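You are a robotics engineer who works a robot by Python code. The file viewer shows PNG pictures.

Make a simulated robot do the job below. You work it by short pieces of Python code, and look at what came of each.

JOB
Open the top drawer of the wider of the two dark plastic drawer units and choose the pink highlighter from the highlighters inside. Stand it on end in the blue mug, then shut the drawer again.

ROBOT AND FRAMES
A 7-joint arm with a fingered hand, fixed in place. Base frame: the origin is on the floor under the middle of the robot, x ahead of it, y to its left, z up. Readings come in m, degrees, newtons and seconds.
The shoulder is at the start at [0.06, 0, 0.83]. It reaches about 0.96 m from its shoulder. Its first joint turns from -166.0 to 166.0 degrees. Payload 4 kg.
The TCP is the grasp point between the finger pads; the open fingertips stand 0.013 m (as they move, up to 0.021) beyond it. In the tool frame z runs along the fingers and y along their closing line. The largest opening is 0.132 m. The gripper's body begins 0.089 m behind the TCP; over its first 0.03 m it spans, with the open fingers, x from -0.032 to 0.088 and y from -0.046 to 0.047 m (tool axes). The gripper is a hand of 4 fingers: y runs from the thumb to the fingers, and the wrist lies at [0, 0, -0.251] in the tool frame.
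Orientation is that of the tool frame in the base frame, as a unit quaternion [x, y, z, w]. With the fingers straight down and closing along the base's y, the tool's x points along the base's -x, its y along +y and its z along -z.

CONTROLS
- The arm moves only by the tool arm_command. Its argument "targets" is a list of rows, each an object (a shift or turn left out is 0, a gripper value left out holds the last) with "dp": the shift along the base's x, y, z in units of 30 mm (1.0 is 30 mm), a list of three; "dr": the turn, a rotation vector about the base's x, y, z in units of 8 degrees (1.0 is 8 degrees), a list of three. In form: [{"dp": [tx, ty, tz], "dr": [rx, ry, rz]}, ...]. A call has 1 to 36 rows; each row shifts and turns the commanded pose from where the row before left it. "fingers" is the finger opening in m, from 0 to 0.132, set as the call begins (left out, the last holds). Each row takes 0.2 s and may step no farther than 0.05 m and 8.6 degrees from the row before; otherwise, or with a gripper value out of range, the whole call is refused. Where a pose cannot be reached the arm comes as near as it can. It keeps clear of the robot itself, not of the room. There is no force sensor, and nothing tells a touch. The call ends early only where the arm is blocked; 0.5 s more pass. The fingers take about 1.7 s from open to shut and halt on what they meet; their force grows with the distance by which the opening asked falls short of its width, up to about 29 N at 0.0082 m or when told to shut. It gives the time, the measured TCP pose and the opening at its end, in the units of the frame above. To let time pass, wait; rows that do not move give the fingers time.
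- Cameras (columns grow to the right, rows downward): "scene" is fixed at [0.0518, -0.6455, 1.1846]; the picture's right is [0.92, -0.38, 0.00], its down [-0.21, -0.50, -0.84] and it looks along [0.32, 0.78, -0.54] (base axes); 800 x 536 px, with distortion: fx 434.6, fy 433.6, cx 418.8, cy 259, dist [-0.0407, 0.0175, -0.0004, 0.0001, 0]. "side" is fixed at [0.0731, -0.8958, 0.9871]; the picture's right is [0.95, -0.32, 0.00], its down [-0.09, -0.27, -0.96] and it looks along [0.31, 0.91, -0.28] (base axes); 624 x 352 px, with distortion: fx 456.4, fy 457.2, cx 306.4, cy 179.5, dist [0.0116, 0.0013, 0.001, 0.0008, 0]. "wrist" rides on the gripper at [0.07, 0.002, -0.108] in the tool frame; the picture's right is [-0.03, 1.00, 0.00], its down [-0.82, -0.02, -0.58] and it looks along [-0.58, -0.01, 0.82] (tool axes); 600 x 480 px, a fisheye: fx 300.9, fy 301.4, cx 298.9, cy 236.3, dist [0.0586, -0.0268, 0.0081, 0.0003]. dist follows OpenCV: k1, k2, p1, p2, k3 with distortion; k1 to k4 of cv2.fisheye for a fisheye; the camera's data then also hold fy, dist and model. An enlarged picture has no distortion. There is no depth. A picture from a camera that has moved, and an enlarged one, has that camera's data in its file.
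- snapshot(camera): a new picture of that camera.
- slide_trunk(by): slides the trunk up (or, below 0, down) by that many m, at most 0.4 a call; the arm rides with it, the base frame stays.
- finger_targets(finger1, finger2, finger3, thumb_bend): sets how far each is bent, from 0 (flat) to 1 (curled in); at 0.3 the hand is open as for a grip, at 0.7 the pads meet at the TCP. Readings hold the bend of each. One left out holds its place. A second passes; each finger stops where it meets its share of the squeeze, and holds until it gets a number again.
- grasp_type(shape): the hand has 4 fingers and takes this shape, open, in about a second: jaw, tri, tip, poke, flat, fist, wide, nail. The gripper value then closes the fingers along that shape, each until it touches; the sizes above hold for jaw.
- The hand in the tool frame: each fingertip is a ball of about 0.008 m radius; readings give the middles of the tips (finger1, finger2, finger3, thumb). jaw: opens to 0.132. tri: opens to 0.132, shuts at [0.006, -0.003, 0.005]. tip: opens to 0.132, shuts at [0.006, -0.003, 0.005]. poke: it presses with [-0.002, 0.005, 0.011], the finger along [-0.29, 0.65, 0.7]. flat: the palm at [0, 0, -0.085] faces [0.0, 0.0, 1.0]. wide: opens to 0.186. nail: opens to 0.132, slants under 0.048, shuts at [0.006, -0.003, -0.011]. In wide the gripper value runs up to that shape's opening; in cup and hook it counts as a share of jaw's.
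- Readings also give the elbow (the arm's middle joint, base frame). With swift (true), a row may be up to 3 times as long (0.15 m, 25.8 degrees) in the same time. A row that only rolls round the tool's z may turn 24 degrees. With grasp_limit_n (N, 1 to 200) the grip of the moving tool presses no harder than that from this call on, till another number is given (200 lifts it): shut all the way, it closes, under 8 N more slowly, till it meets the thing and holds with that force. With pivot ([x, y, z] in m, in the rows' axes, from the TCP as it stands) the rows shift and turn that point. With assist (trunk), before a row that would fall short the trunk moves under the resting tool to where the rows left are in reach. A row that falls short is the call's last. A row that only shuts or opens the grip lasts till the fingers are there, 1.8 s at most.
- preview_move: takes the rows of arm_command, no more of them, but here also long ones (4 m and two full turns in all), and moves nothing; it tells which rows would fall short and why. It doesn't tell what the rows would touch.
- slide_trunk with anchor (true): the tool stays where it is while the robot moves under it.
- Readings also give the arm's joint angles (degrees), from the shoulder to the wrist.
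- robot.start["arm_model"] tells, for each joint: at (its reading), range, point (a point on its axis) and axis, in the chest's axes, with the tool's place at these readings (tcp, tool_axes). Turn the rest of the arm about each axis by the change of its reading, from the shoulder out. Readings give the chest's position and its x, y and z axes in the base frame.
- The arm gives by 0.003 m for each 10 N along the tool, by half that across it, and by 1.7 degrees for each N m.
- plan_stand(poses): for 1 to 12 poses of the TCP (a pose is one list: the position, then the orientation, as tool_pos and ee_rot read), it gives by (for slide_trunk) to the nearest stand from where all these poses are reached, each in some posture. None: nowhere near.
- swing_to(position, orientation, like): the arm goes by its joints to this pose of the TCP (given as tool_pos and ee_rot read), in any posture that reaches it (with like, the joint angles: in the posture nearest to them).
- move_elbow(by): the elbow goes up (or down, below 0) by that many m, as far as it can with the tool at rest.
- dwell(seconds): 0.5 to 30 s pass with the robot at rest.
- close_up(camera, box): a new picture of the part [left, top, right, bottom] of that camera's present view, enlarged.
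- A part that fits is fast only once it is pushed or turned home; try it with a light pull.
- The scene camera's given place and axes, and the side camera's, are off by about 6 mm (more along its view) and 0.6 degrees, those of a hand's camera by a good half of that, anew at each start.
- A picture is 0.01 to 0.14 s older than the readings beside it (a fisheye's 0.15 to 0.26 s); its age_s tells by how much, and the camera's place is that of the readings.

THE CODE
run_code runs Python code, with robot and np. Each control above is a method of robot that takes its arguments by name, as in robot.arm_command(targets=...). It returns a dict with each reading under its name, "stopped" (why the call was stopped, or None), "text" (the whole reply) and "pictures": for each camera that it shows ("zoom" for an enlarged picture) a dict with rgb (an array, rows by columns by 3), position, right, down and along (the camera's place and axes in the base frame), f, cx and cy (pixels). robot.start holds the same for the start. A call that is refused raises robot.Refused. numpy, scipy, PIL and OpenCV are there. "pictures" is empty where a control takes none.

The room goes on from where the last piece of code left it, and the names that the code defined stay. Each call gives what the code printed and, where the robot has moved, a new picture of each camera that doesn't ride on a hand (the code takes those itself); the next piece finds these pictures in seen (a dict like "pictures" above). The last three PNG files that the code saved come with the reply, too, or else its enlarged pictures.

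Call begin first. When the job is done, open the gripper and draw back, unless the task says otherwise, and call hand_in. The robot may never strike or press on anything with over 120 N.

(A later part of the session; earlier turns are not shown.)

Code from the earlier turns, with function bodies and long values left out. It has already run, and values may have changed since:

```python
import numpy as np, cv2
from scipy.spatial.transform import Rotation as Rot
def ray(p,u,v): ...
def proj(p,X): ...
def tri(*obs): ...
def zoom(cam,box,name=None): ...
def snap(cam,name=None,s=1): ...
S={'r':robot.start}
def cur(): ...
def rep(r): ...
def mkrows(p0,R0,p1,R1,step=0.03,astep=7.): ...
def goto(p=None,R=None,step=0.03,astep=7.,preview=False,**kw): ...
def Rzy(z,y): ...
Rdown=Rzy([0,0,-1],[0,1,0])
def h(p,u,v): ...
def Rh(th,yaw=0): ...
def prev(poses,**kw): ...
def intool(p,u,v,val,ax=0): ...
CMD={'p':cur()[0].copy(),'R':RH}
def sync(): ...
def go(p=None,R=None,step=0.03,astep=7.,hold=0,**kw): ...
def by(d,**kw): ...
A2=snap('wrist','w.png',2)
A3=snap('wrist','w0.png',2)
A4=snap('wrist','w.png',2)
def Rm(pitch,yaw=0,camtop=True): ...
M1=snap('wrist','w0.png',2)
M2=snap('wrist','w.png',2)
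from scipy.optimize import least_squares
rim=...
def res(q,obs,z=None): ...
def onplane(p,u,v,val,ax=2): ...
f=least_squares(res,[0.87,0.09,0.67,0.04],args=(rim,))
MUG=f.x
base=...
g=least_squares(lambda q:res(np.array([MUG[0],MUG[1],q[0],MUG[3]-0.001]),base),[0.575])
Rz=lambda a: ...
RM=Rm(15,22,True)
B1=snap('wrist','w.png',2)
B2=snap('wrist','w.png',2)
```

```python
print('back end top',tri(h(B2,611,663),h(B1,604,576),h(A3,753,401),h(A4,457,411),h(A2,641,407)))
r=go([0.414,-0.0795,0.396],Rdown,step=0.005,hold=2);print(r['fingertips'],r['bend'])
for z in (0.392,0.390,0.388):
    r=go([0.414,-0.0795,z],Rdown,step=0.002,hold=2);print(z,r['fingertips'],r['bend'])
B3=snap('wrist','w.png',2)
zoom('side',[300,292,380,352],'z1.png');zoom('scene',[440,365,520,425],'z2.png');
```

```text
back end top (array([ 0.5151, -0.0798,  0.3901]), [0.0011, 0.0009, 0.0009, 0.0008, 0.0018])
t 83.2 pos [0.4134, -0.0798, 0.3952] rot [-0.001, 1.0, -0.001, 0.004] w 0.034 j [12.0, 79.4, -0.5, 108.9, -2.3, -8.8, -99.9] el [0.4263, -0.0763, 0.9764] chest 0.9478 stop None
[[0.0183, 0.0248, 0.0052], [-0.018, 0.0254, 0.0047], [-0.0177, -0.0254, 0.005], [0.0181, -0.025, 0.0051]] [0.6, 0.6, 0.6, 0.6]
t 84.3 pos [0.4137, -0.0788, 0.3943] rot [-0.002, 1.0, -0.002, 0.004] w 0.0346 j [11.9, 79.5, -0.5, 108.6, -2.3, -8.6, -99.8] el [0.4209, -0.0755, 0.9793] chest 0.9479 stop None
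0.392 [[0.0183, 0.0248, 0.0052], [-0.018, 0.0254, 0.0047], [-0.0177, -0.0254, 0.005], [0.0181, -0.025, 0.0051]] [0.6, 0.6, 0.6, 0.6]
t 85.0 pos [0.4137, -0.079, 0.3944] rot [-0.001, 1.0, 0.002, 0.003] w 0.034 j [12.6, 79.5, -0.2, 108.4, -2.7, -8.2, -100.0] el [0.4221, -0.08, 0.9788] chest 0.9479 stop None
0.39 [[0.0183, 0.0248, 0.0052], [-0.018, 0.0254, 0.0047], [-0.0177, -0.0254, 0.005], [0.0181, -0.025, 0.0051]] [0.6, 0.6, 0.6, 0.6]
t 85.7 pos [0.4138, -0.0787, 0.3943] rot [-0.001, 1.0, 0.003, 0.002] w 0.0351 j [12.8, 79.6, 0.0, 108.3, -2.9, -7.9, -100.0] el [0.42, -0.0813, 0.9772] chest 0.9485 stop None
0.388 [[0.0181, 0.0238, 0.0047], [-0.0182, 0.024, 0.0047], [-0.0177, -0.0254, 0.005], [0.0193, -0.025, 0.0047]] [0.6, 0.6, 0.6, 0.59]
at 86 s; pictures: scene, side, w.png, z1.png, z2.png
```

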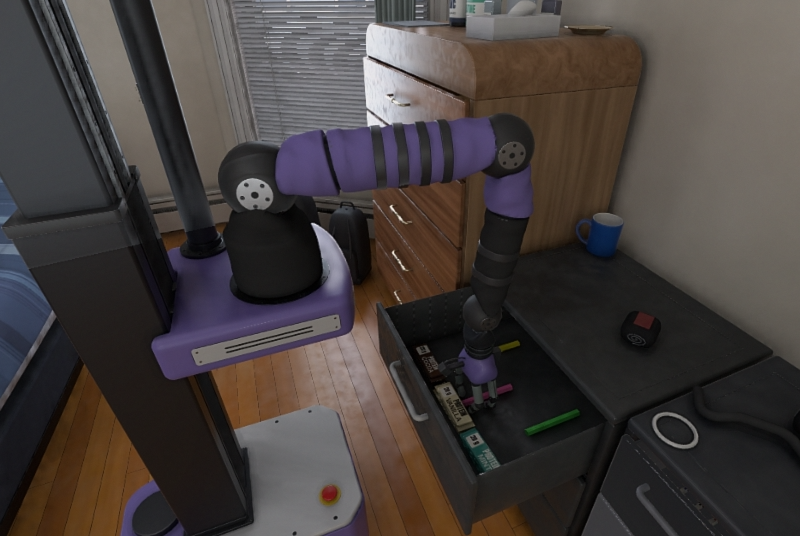

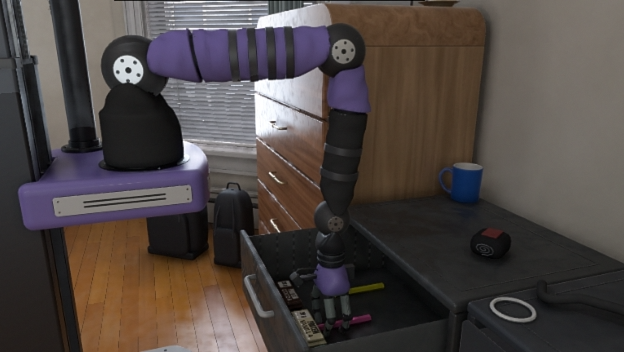

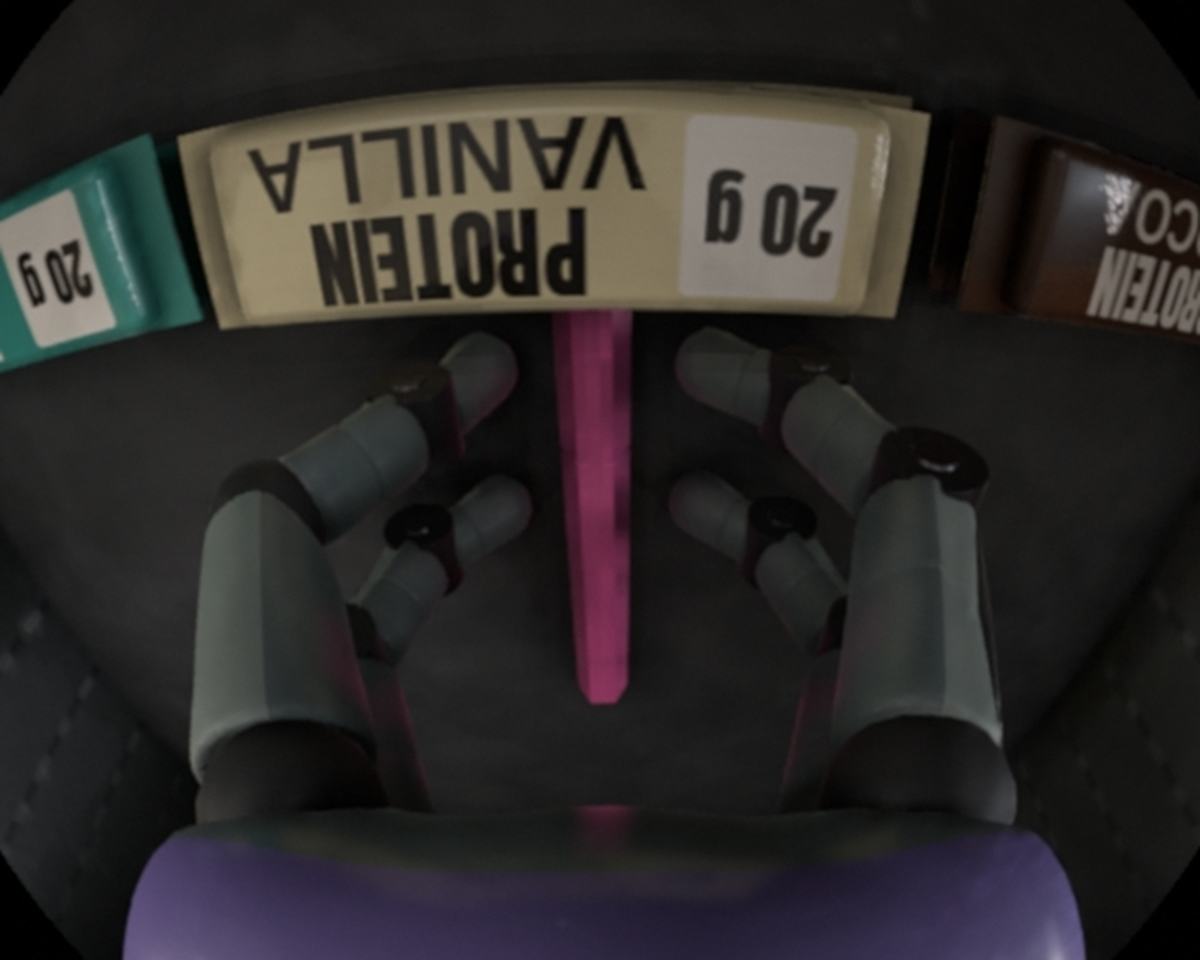

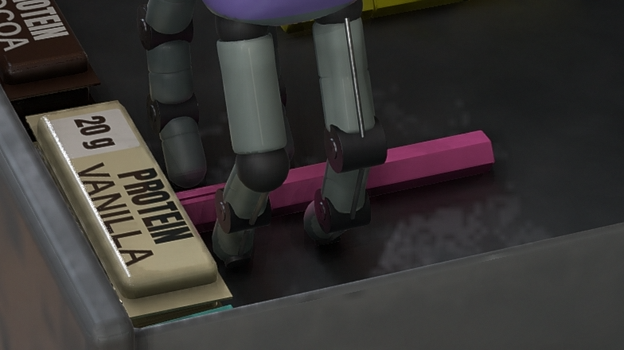

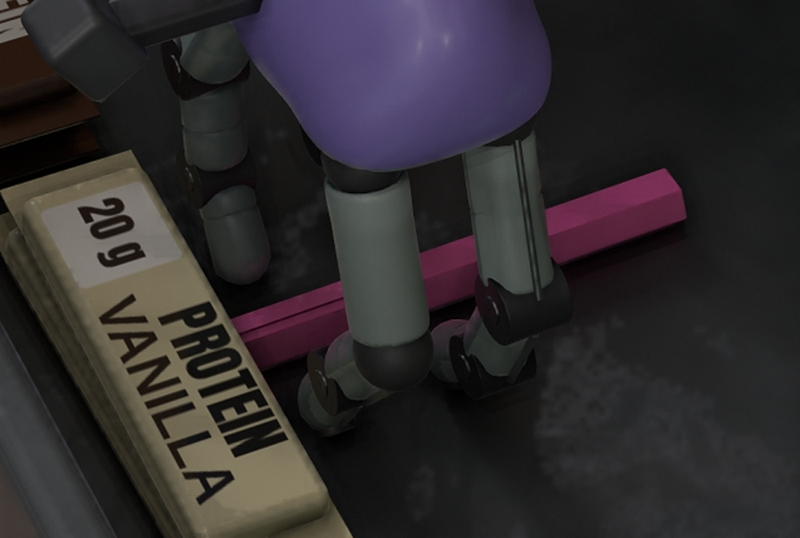

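```python
r=go([0.414,-0.0802,0.3952],Rdown,step=0.004,hold=2)
r=by([0,0,0],fingers=0.0,grasp_limit_n=12,hold=5);print(r['fingertips'],r['bend'])
B4=snap('wrist','w0.png',2)
r=by([0.002,0,0.008],step=0.003,hold=1);print(r['fingertips'],r['bend'])
B5=snap('wrist','w.png',2)
zoom('side',[300,292,380,352],'z1.png');
```

```text
t 86.7 pos [0.4138, -0.0781, 0.3957] rot [-0.001, 1.0, -0.001, 0.003] w 0.0345 j [12.3, 79.3, -0.4, 108.9, -2.7, -8.7, -99.8] el [0.4203, -0.0795, 0.9775] chest 0.9472 stop None
t 88.8 pos [0.4135, -0.078, 0.3954] rot [-0.001, 1.0, -0.002, 0.005] w 0.0116 j [12.1, 79.4, -0.6, 109.0, -2.6, -8.9, -99.7] el [0.4248, -0.0803, 0.9815] chest 0.9473 stop None
[[0.0177, 0.0132, 0.0045], [-0.018, 0.0116, 0.0055], [-0.0185, -0.0143, 0.0045], [0.0185, -0.0136, 0.0053]] [0.67, 0.67, 0.66, 0.66]
t 90.0 pos [0.4151, -0.0798, 0.4031] rot [-0.001, 1.0, -0.002, 0.005] w 0.0073 j [12.0, 78.1, -0.5, 109.7, -2.7, -8.4, -99.6] el [0.4235, -0.0785, 0.988] chest 0.9474 stop None
[[0.0176, 0.0071, 0.0036], [-0.0186, 0.0067, 0.0027], [-0.0179, -0.009, 0.0037], [0.0194, -0.0081, 0.0037]] [0.71, 0.71, 0.7, 0.68]
at 90 s; pictures: scene, side, w0.png, w.png, z1.png
```

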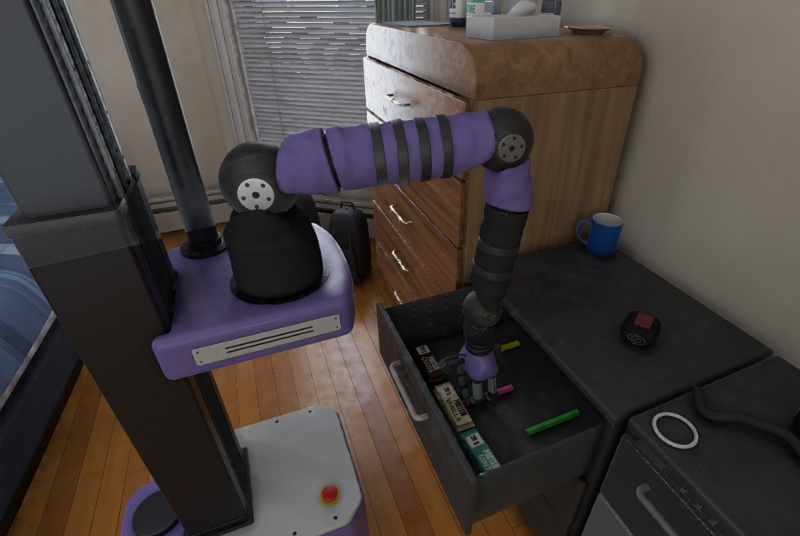

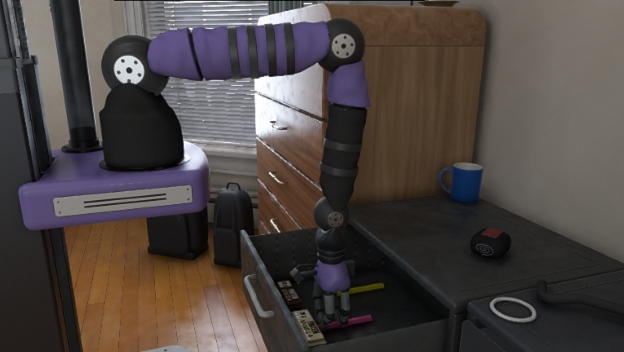

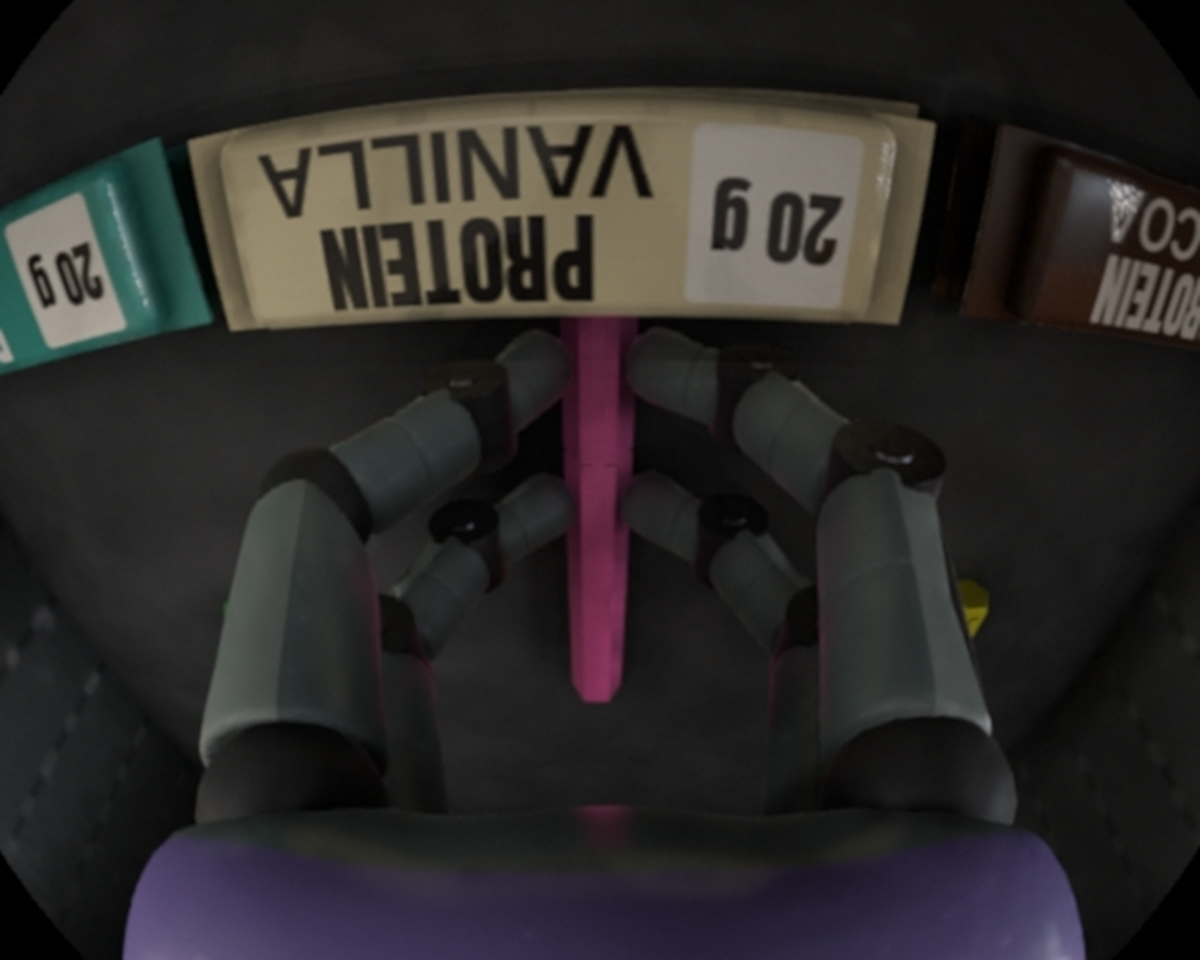

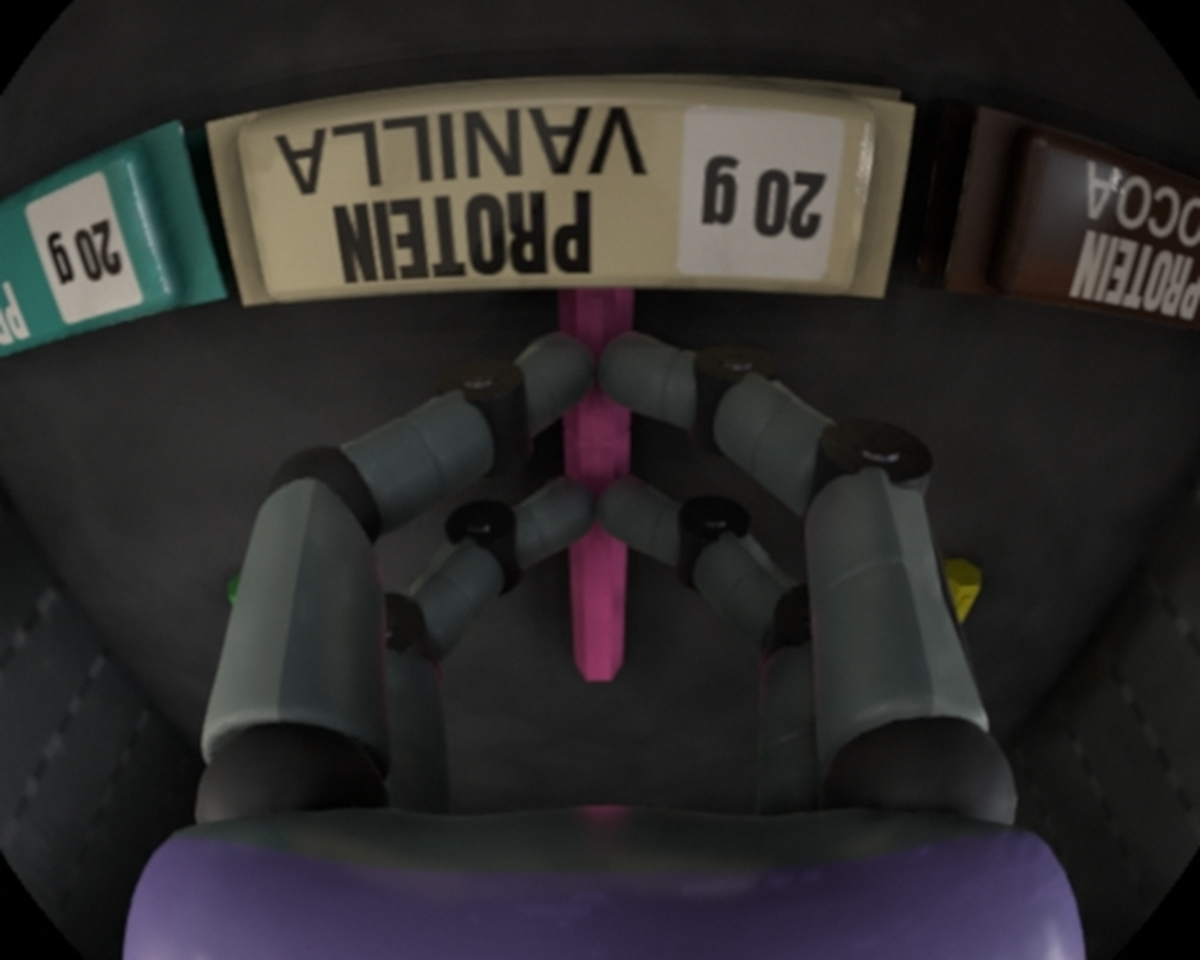

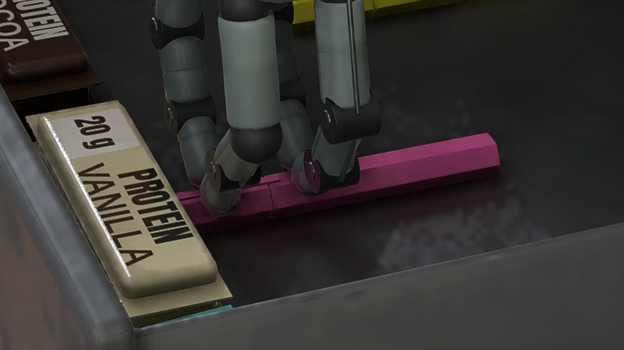

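```python
r=by([0,0,0.004],fingers=0.034,hold=2)
go([0.415,-0.0802,0.45],Rdown,step=0.015)
r=robot.grasp_type(shape='nail')
r=by([0,0,0],fingers=0.03,hold=2);print(r['fingertips'])
r=go([0.415,-0.0802,0.392],Rdown,step=0.01,hold=2);print(r['fingertips'])
B6=snap('wrist','w.png',2)
zoom('side',[300,292,380,352],'z1.png');zoom('scene',[440,365,520,425],'z2.png');
```

```text
t 90.9 pos [0.4152, -0.0789, 0.4071] rot [-0.001, 1.0, -0.001, 0.005] w 0.0345 j [12.0, 77.5, -0.5, 110.2, -2.7, -8.3, -99.5] el [0.4207, -0.0764, 0.9909] chest 0.9473 stop None
t 92.0 pos [0.4141, -0.079, 0.4485] rot [-0.001, 1.0, -0.002, 0.005] w 0.0346 j [11.9, 70.8, -0.6, 115.7, -3.4, -7.2, -98.8] el [0.4131, -0.0768, 1.0328] chest 0.9473 stop None
t 95.6 pos [0.4142, -0.0789, 0.4483] rot [-0.001, 1.0, -0.002, 0.005] w 0.03 j [11.9, 70.9, -0.6, 115.7, -3.4, -7.1, -98.8] el [0.4131, -0.0768, 1.0328] chest 0.9473 stop None
[[0.0169, 0.0233, -0.0107], [-0.0181, 0.0225, -0.0107], [-0.0184, -0.0225, -0.011], [0.0185, -0.0236, -0.011]]
t 97.3 pos [0.4145, -0.0785, 0.39] rot [-0.001, 1.0, -0.002, 0.005] w 0.03 j [12.5, 80.3, -0.1, 107.8, 0.4, -8.7, -103.0] el [0.4231, -0.0803, 0.9758] chest 0.9498 stop None
[[0.0169, 0.0233, -0.0107], [-0.0183, 0.023, -0.0104], [-0.0184, -0.0225, -0.011], [0.0185, -0.0236, -0.011]]
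at 97 s; pictures: scene, side, w.png, z1.png, z2.png
```

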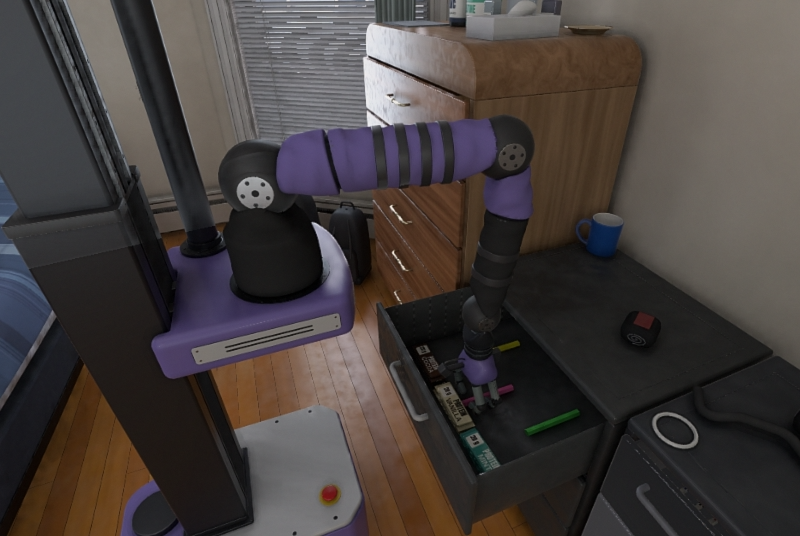

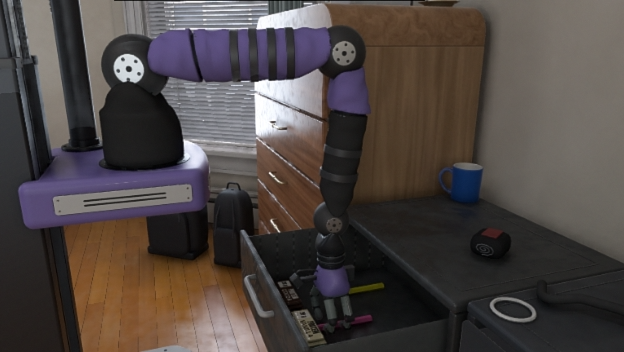

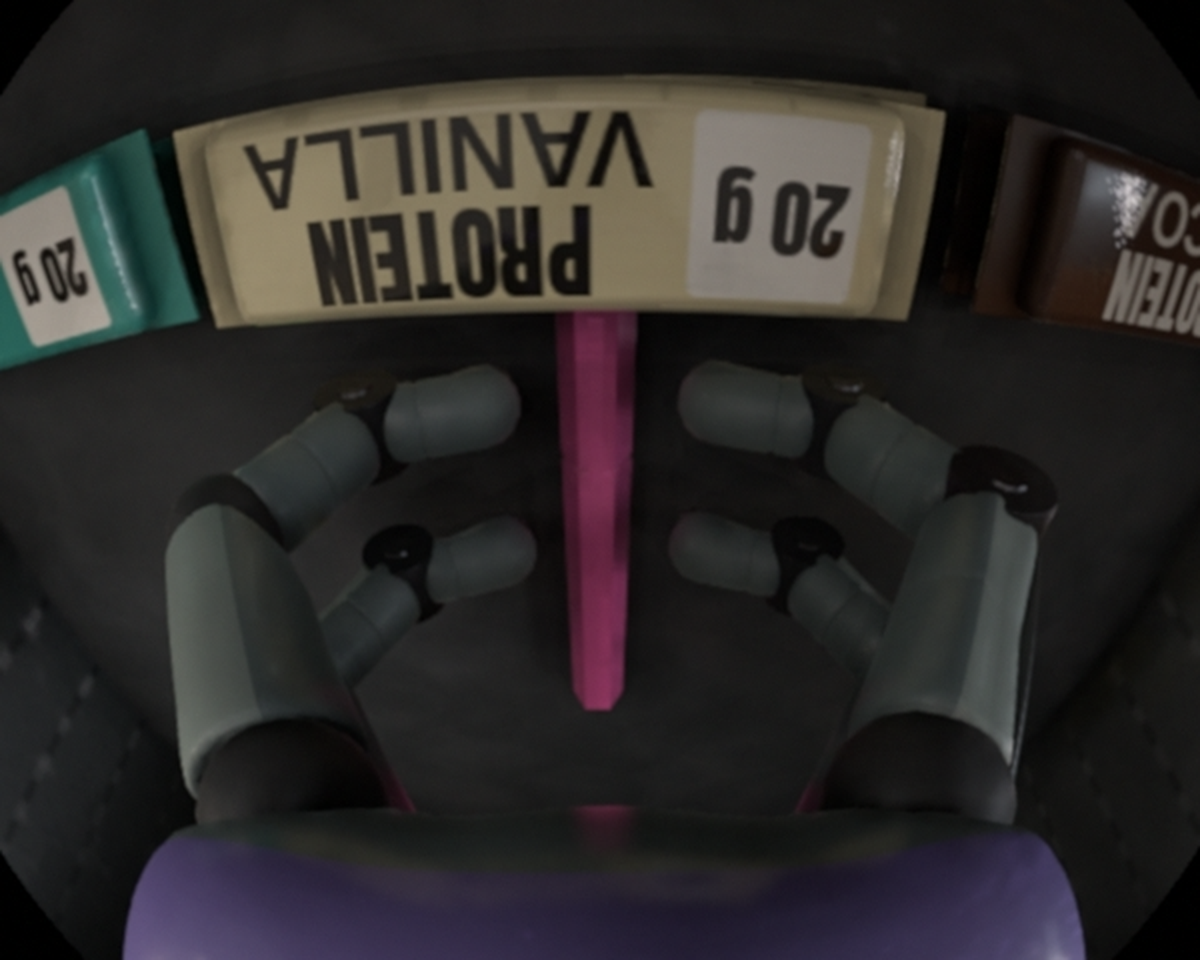

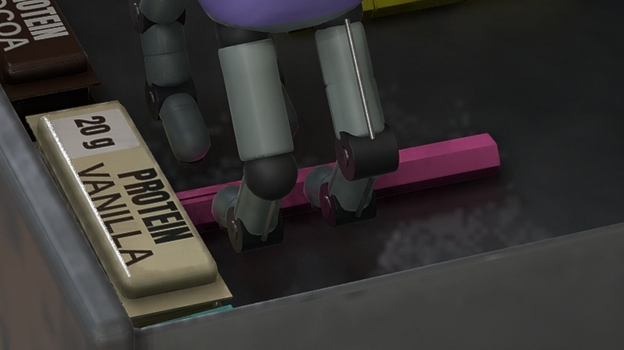

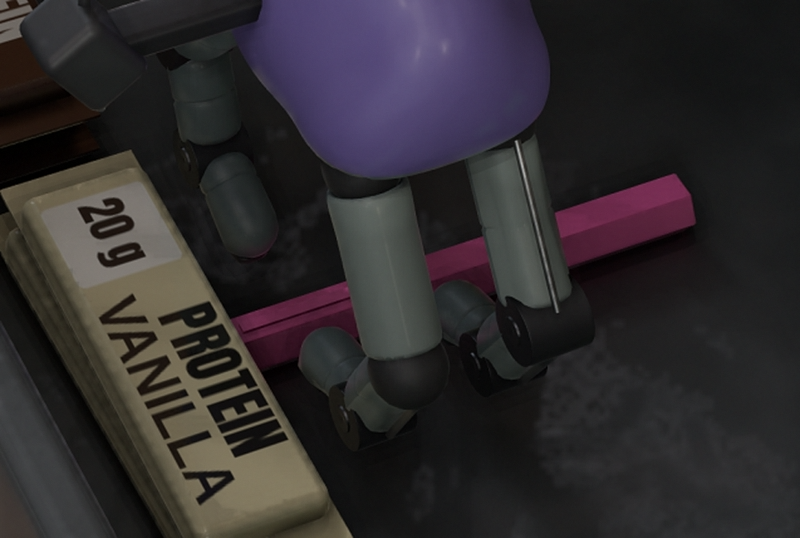

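```python
for z in (0.385,0.382,0.380,0.378,0.376,0.374,0.372):
    r=go([0.415,-0.0802,z],Rdown,step=0.003,hold=2);print(z,r['fingertips'])
    if r['tool_pos'][2]-z>0.0012: break
B7=snap('wrist','w.png',2)
zoom('side',[300,292,380,352],'z1.png');
```

```text
t 98.5 pos [0.4136, -0.0795, 0.3825] rot [-0.001, 1.0, -0.002, 0.005] w 0.03 j [12.4, 81.4, -0.1, 106.8, 0.3, -8.7, -102.8] el [0.4235, -0.0802, 0.9666] chest 0.9498 stop None
0.385 [[0.0169, 0.0233, -0.0107], [-0.0183, 0.023, -0.0104], [-0.0184, -0.0225, -0.011], [0.0185, -0.0236, -0.011]]
t 99.1 pos [0.4152, -0.0793, 0.3818] rot [-0.001, 1.0, -0.002, 0.005] w 0.03 j [12.4, 81.7, -0.1, 106.4, 0.3, -8.7, -102.8] el [0.4237, -0.083, 0.9669] chest 0.9498 stop None
0.382 [[0.0169, 0.0233, -0.0107], [-0.0183, 0.023, -0.0104], [-0.0184, -0.0225, -0.011], [0.0185, -0.0236, -0.011]]
t 99.8 pos [0.4151, -0.0798, 0.3782] rot [-0.001, 1.0, -0.001, 0.005] w 0.03 j [12.4, 82.1, -0.1, 106.0, 0.2, -8.7, -102.8] el [0.4222, -0.0819, 0.9622] chest 0.9498 stop None
0.38 [[0.0169, 0.0233, -0.0107], [-0.0183, 0.023, -0.0104], [-0.0184, -0.0225, -0.011], [0.0185, -0.0236, -0.011]]
t 100.5 pos [0.4154, -0.0786, 0.3779] rot [-0.001, 1.0, -0.001, 0.005] w 0.03 j [12.4, 82.4, -0.1, 105.7, 0.2, -8.7, -102.7] el [0.4235, -0.0805, 0.9598] chest 0.9498 stop None
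0.378 [[0.0169, 0.0233, -0.0107], [-0.0183, 0.023, -0.0104], [-0.0184, -0.0225, -0.011], [0.0185, -0.0236, -0.011]]
t 101.2 pos [0.4155, -0.0786, 0.3774] rot [-0.001, 1.0, -0.001, 0.004] w 0.0305 j [12.4, 82.5, -0.1, 105.6, 0.2, -8.6, -102.7] el [0.4235, -0.0805, 0.9598] chest 0.9499 stop None
0.376 [[0.0169, 0.0233, -0.0107], [-0.0183, 0.023, -0.0104], [-0.0184, -0.0225, -0.011], [0.0185, -0.0236, -0.011]]
at 101 s; pictures: scene, side, w.png, z1.png
```

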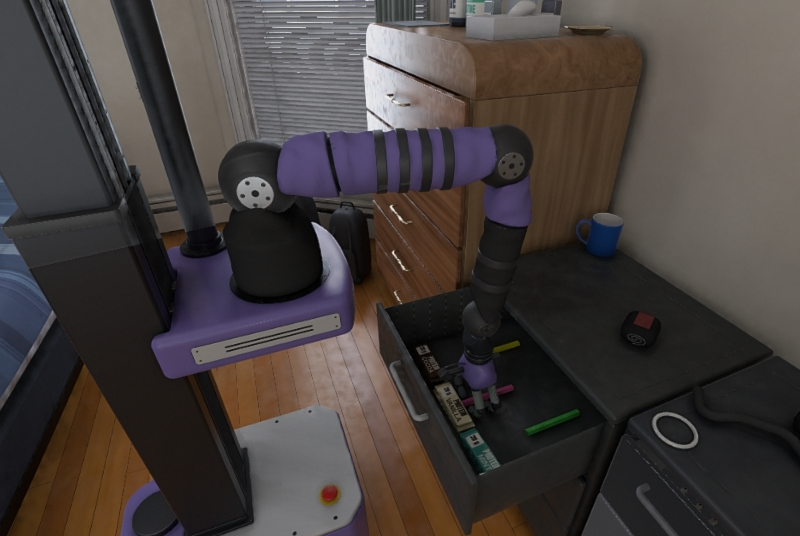

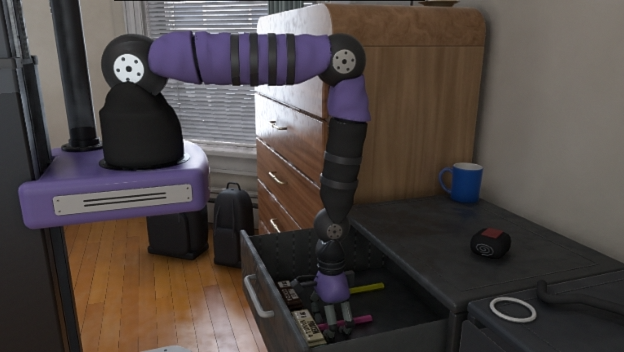

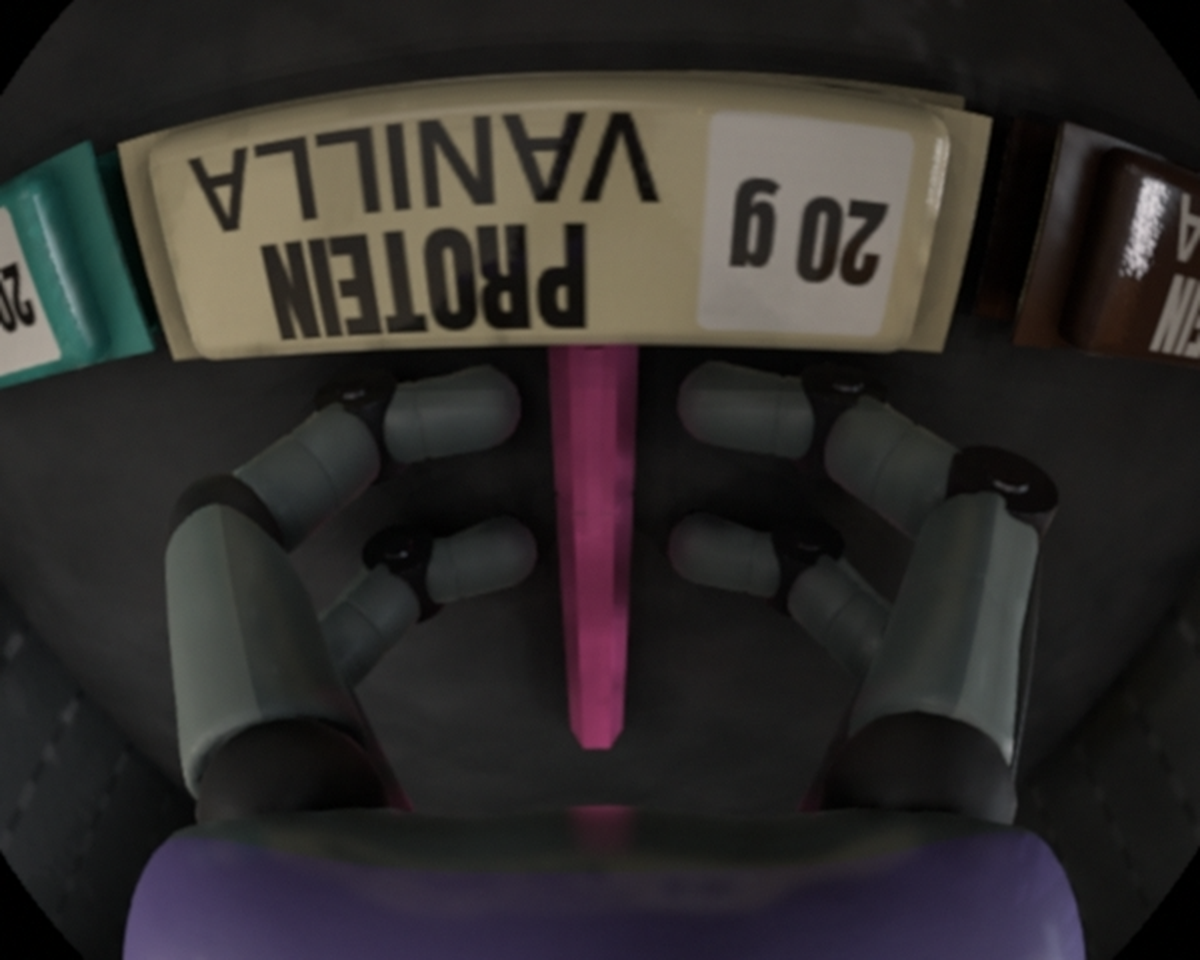

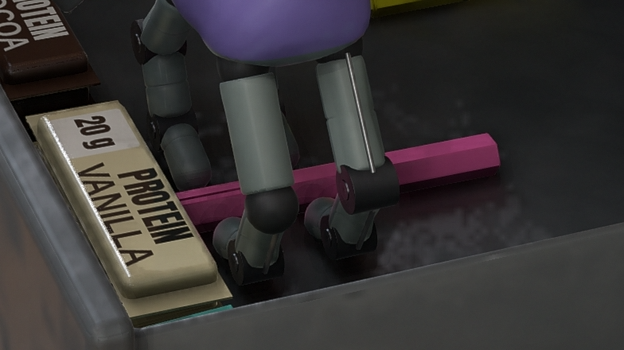

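```python
r=by([0,0,0],fingers=0.0,grasp_limit_n=5,hold=6);print(r['fingertips'],r['bend'])
B8=snap('wrist','w.png',2)
zoom('side',[300,292,380,352],'z1.png');zoom('wrist',[240,160,360,320],'z2.png');
```

```text
t 102.9 pos [0.4154, -0.0798, 0.3773] rot [-0.001, 1.0, -0.001, 0.005] w 0.0131 j [12.5, 82.6, -0.1, 105.6, 0.1, -8.7, -102.7] el [0.4235, -0.0805, 0.9598] chest 0.9498 stop None
[[0.0178, 0.0131, -0.0109], [-0.0184, 0.014, -0.0112], [-0.018, -0.0139, -0.0106], [0.0177, -0.0148, -0.0112]] [0.72, 0.72, 0.72, 0.56]
at 103 s; pictures: scene, side, w.png, z1.png, z2.png
```

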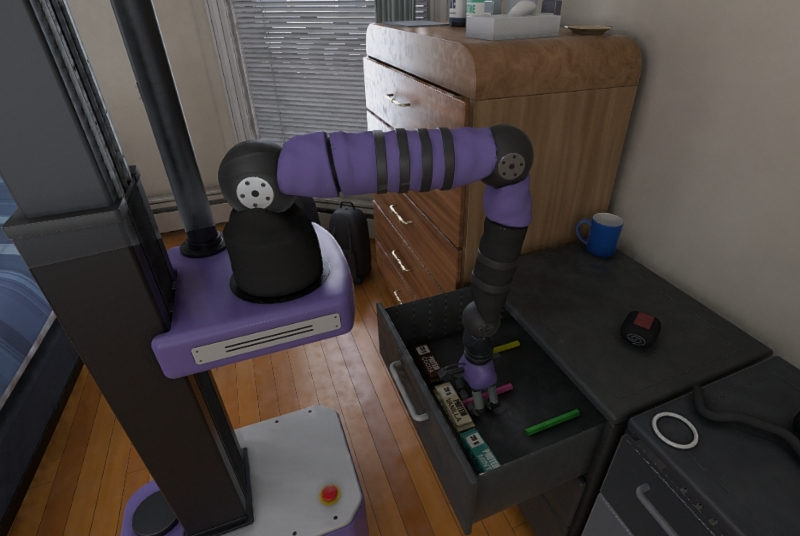

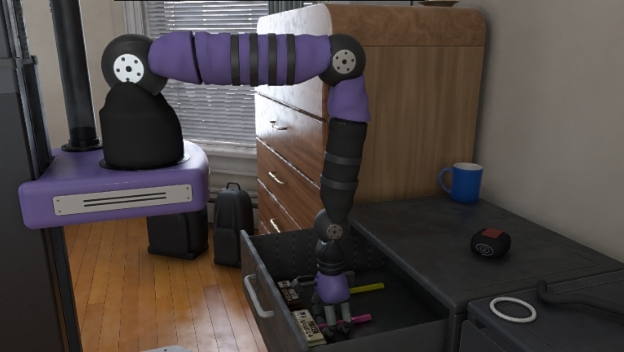

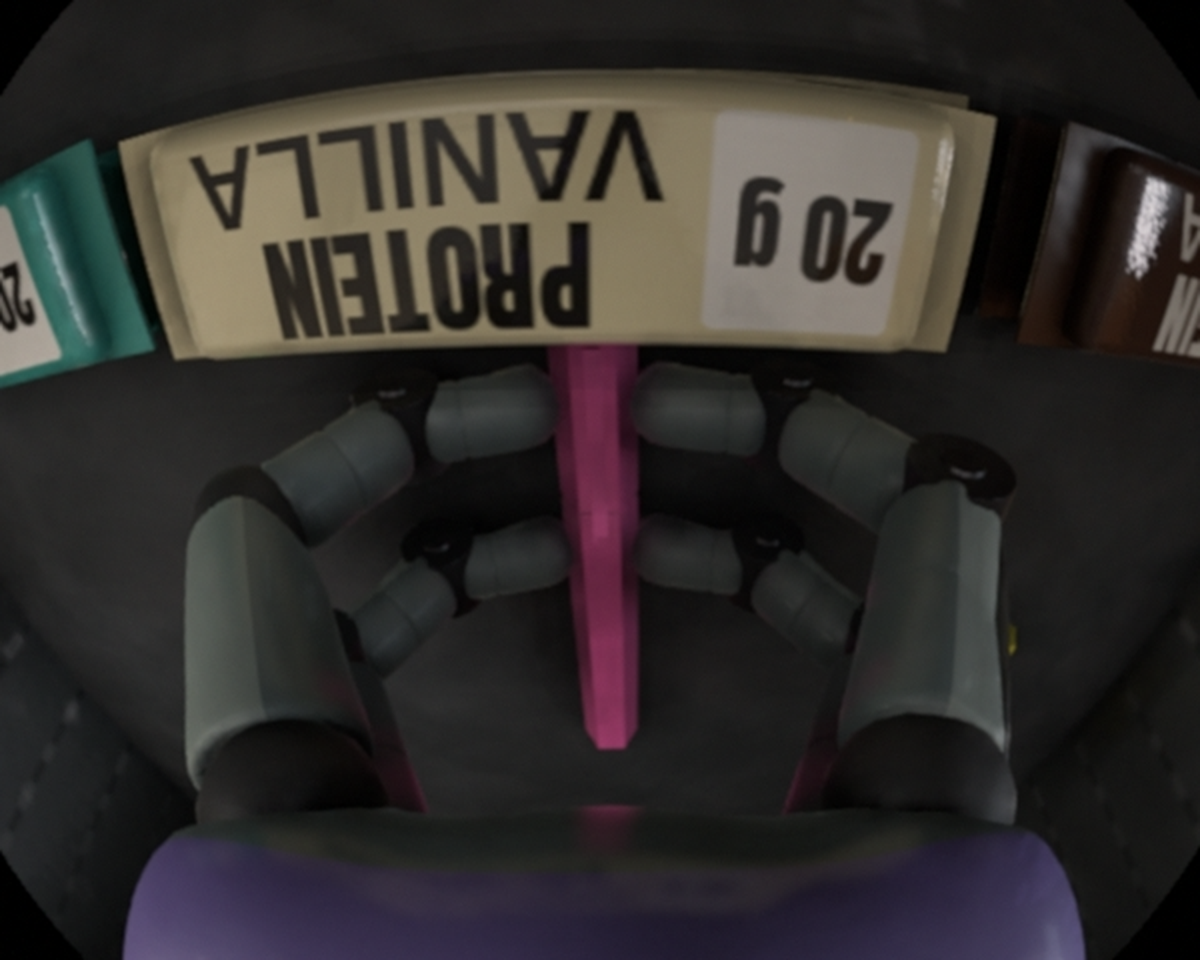

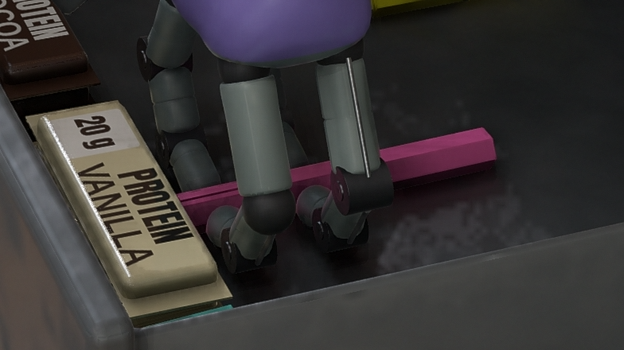

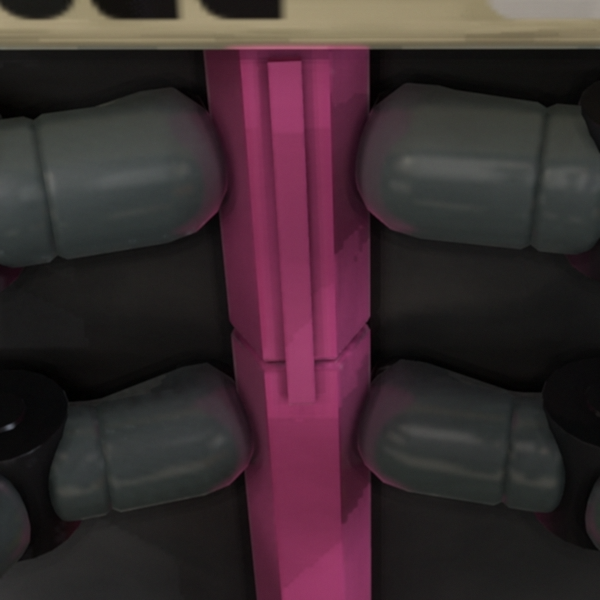

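```python
r=by([0.001,0,0.008],step=0.004,hold=1);print(r['fingertips'],r['bend'])
if r['grip_width']>0.010:
    r=by([0.002,0,0.032],step=0.008,hold=1);print(r['fingertips'],r['bend'])
B9=snap('wrist','w.png',2)
zoom('side',[300,280,380,340],'z1.png');zoom('wrist',[240,160,360,320],'z2.png');
```

```text
t 103.8 pos [0.4164, -0.0804, 0.3832] rot [-0.001, 1.0, -0.002, 0.005] w 0.0123 j [12.4, 81.5, -0.1, 106.4, 0.0, -8.5, -102.6] el [0.4226, -0.0772, 0.9697] chest 0.9498 stop None
[[0.0178, 0.0131, -0.0109], [-0.0184, 0.014, -0.0112], [-0.0181, -0.0133, -0.0102], [0.0177, -0.0148, -0.0112]] [0.72, 0.72, 0.72, 0.56]
t 105.2 pos [0.418, -0.0792, 0.415] rot [-0.001, 1.0, -0.002, 0.005] w 0.0123 j [12.3, 76.5, -0.2, 110.6, -0.4, -7.7, -102.0] el [0.4198, -0.0794, 0.9991] chest 0.9498 stop None
[[0.0178, 0.0131, -0.0109], [-0.0184, 0.014, -0.0112], [-0.0181, -0.0133, -0.0102], [0.0177, -0.0148, -0.0112]] [0.72, 0.72, 0.72, 0.56]
at 105 s; pictures: scene, side, w.png, z1.png, z2.png
```

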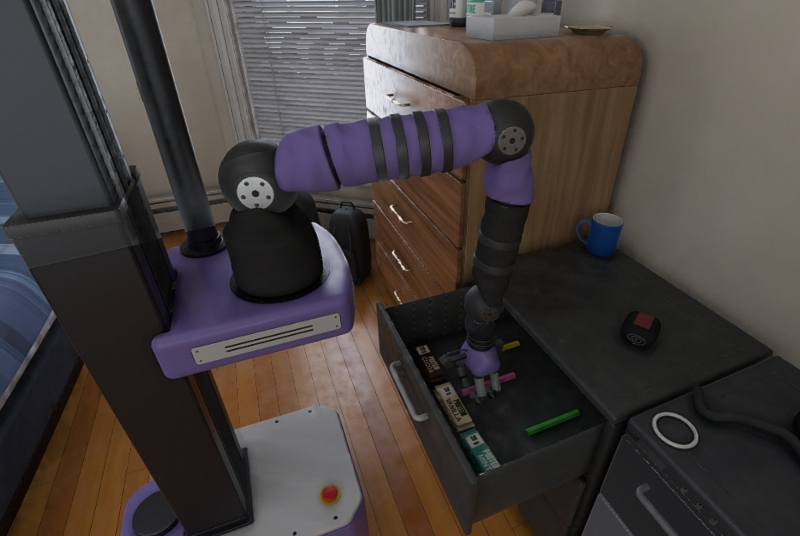

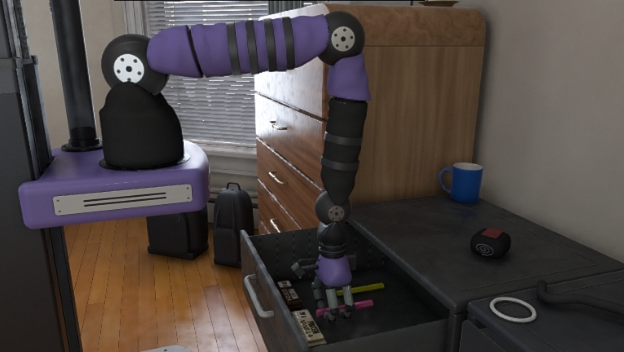

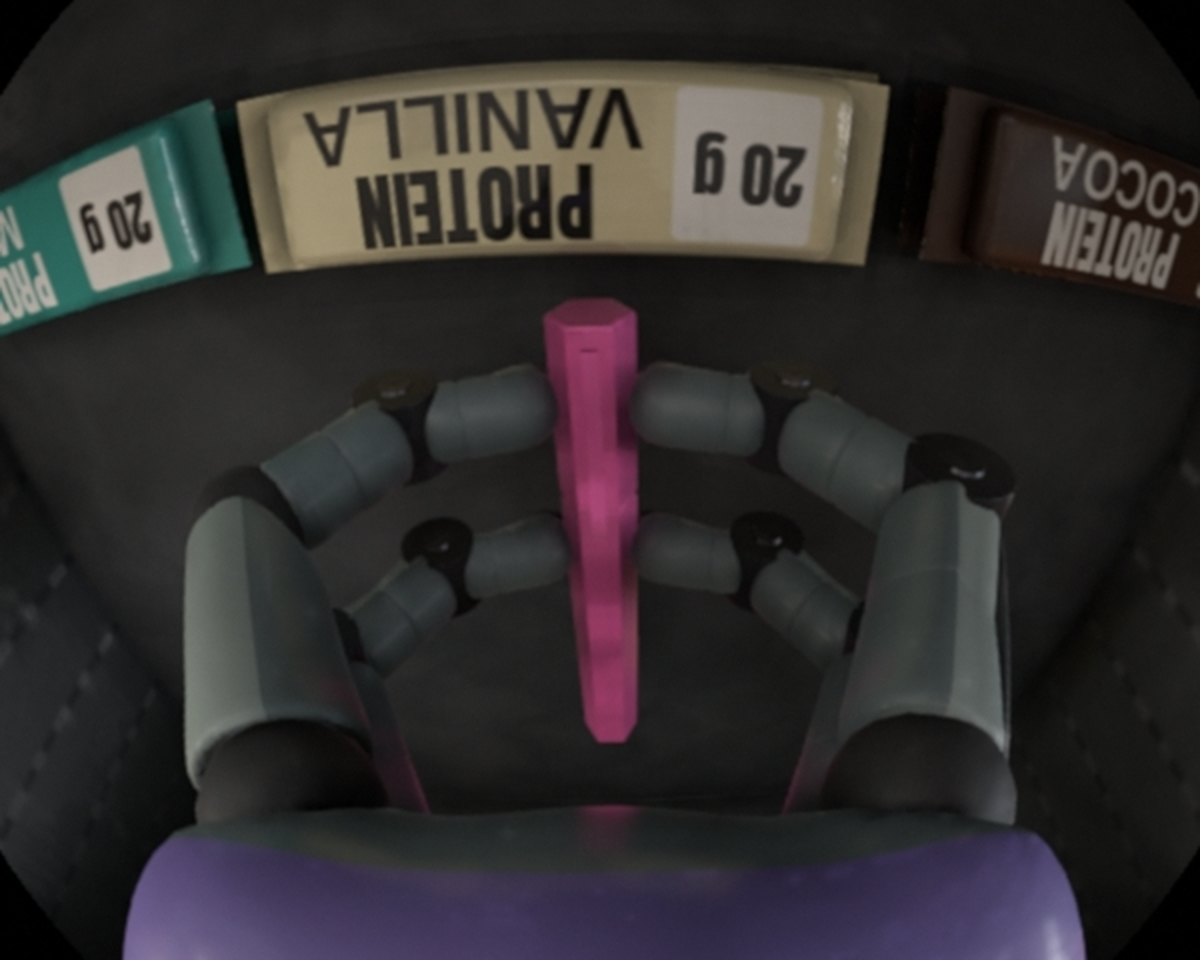

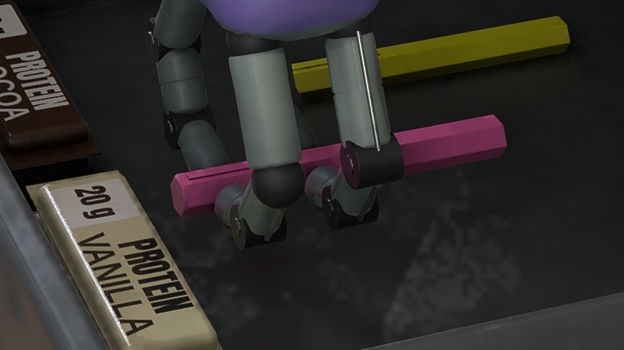

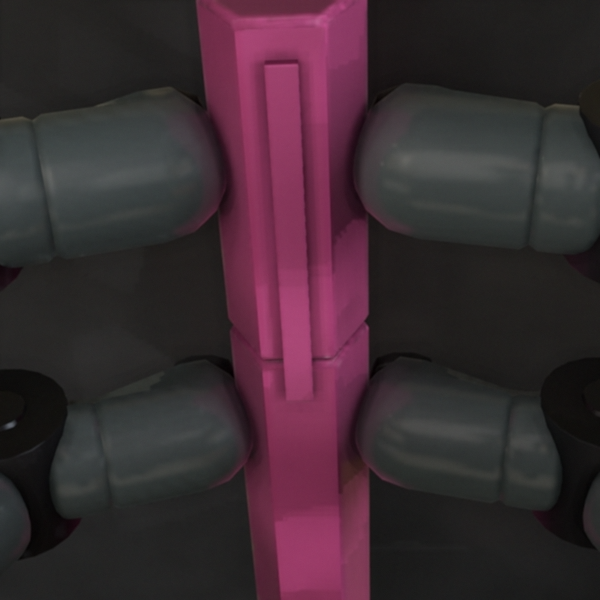

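```python
print('cap end',intool(*h(B9,590,313),-0.009,2),'far end',intool(*h(B9,610,742),-0.016,2))
go([0.414,-0.08,0.44],step=0.01)
go([0.402,-0.08,0.50],step=0.012)
r=go([0.402,-0.08,0.66],step=0.018);print(r['fingertips'])
C1=snap('wrist','w0.png',1)
if r['grip_width']>0.010:
    go([0.44,-0.08,0.69],Rz(-80)*Rdown,astep=6)
    r=go([0.48,-0.08,0.72],Rz(-158)*Rdown,astep=6,hold=1);print(r['fingertips'])
C2=snap('wrist','w.png',2)
```

```text
cap end [ 0.033 -0.    -0.009] far end [-0.0929  0.0017 -0.016 ]
t 106.3 pos [0.4159, -0.0798, 0.4393] rot [-0.001, 1.0, -0.002, 0.005] w 0.0124 j [12.3, 72.8, -0.3, 114.0, -0.8, -7.4, -101.6] el [0.4132, -0.0752, 1.0217] chest 0.9498 stop None
t 107.8 pos [0.4035, -0.0798, 0.4992] rot [-0.001, 1.0, -0.002, 0.005] w 0.0124 j [12.7, 63.1, -0.4, 122.7, -2.0, -6.4, -100.9] el [0.3961, -0.0758, 1.0842] chest 0.9498 stop None
t 109.9 pos [0.4028, -0.0776, 0.6578] rot [-0.001, 1.0, -0.002, 0.005] w 0.0124 j [12.0, 35.5, -0.9, 132.9, 1.9, 11.1, -104.6] el [0.2995, -0.0491, 1.2246] chest 0.9468 stop None
[[0.0178, 0.0131, -0.0109], [-0.0184, 0.014, -0.0112], [-0.0183, -0.0143, -0.0109], [0.0177, -0.0148, -0.0112]]
t 113.1 pos [0.4409, -0.0791, 0.6893] rot [0.643, 0.766, -0.006, 0.0] w 0.0126 j [-7.5, 35.3, -22.6, 125.4, 30.5, 24.9, -49.5] el [0.3041, 0.0152, 1.2293] chest 0.9453 stop None
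t 116.1 pos [0.4822, -0.0778, 0.719] rot [0.982, 0.189, -0.001, -0.003] w 0.0126 j [-24.2, 41.5, -44.7, 117.3, 46.0, 40.7, 17.5] el [0.3135, 0.0851, 1.2055] chest 0.9453 stop None
[[0.0178, 0.0131, -0.0109], [-0.0176, 0.0136, -0.0109], [-0.0183, -0.0143, -0.0109], [0.0177, -0.0148, -0.0112]]
at 116 s; pictures: scene, side, w0.png, w.png
```

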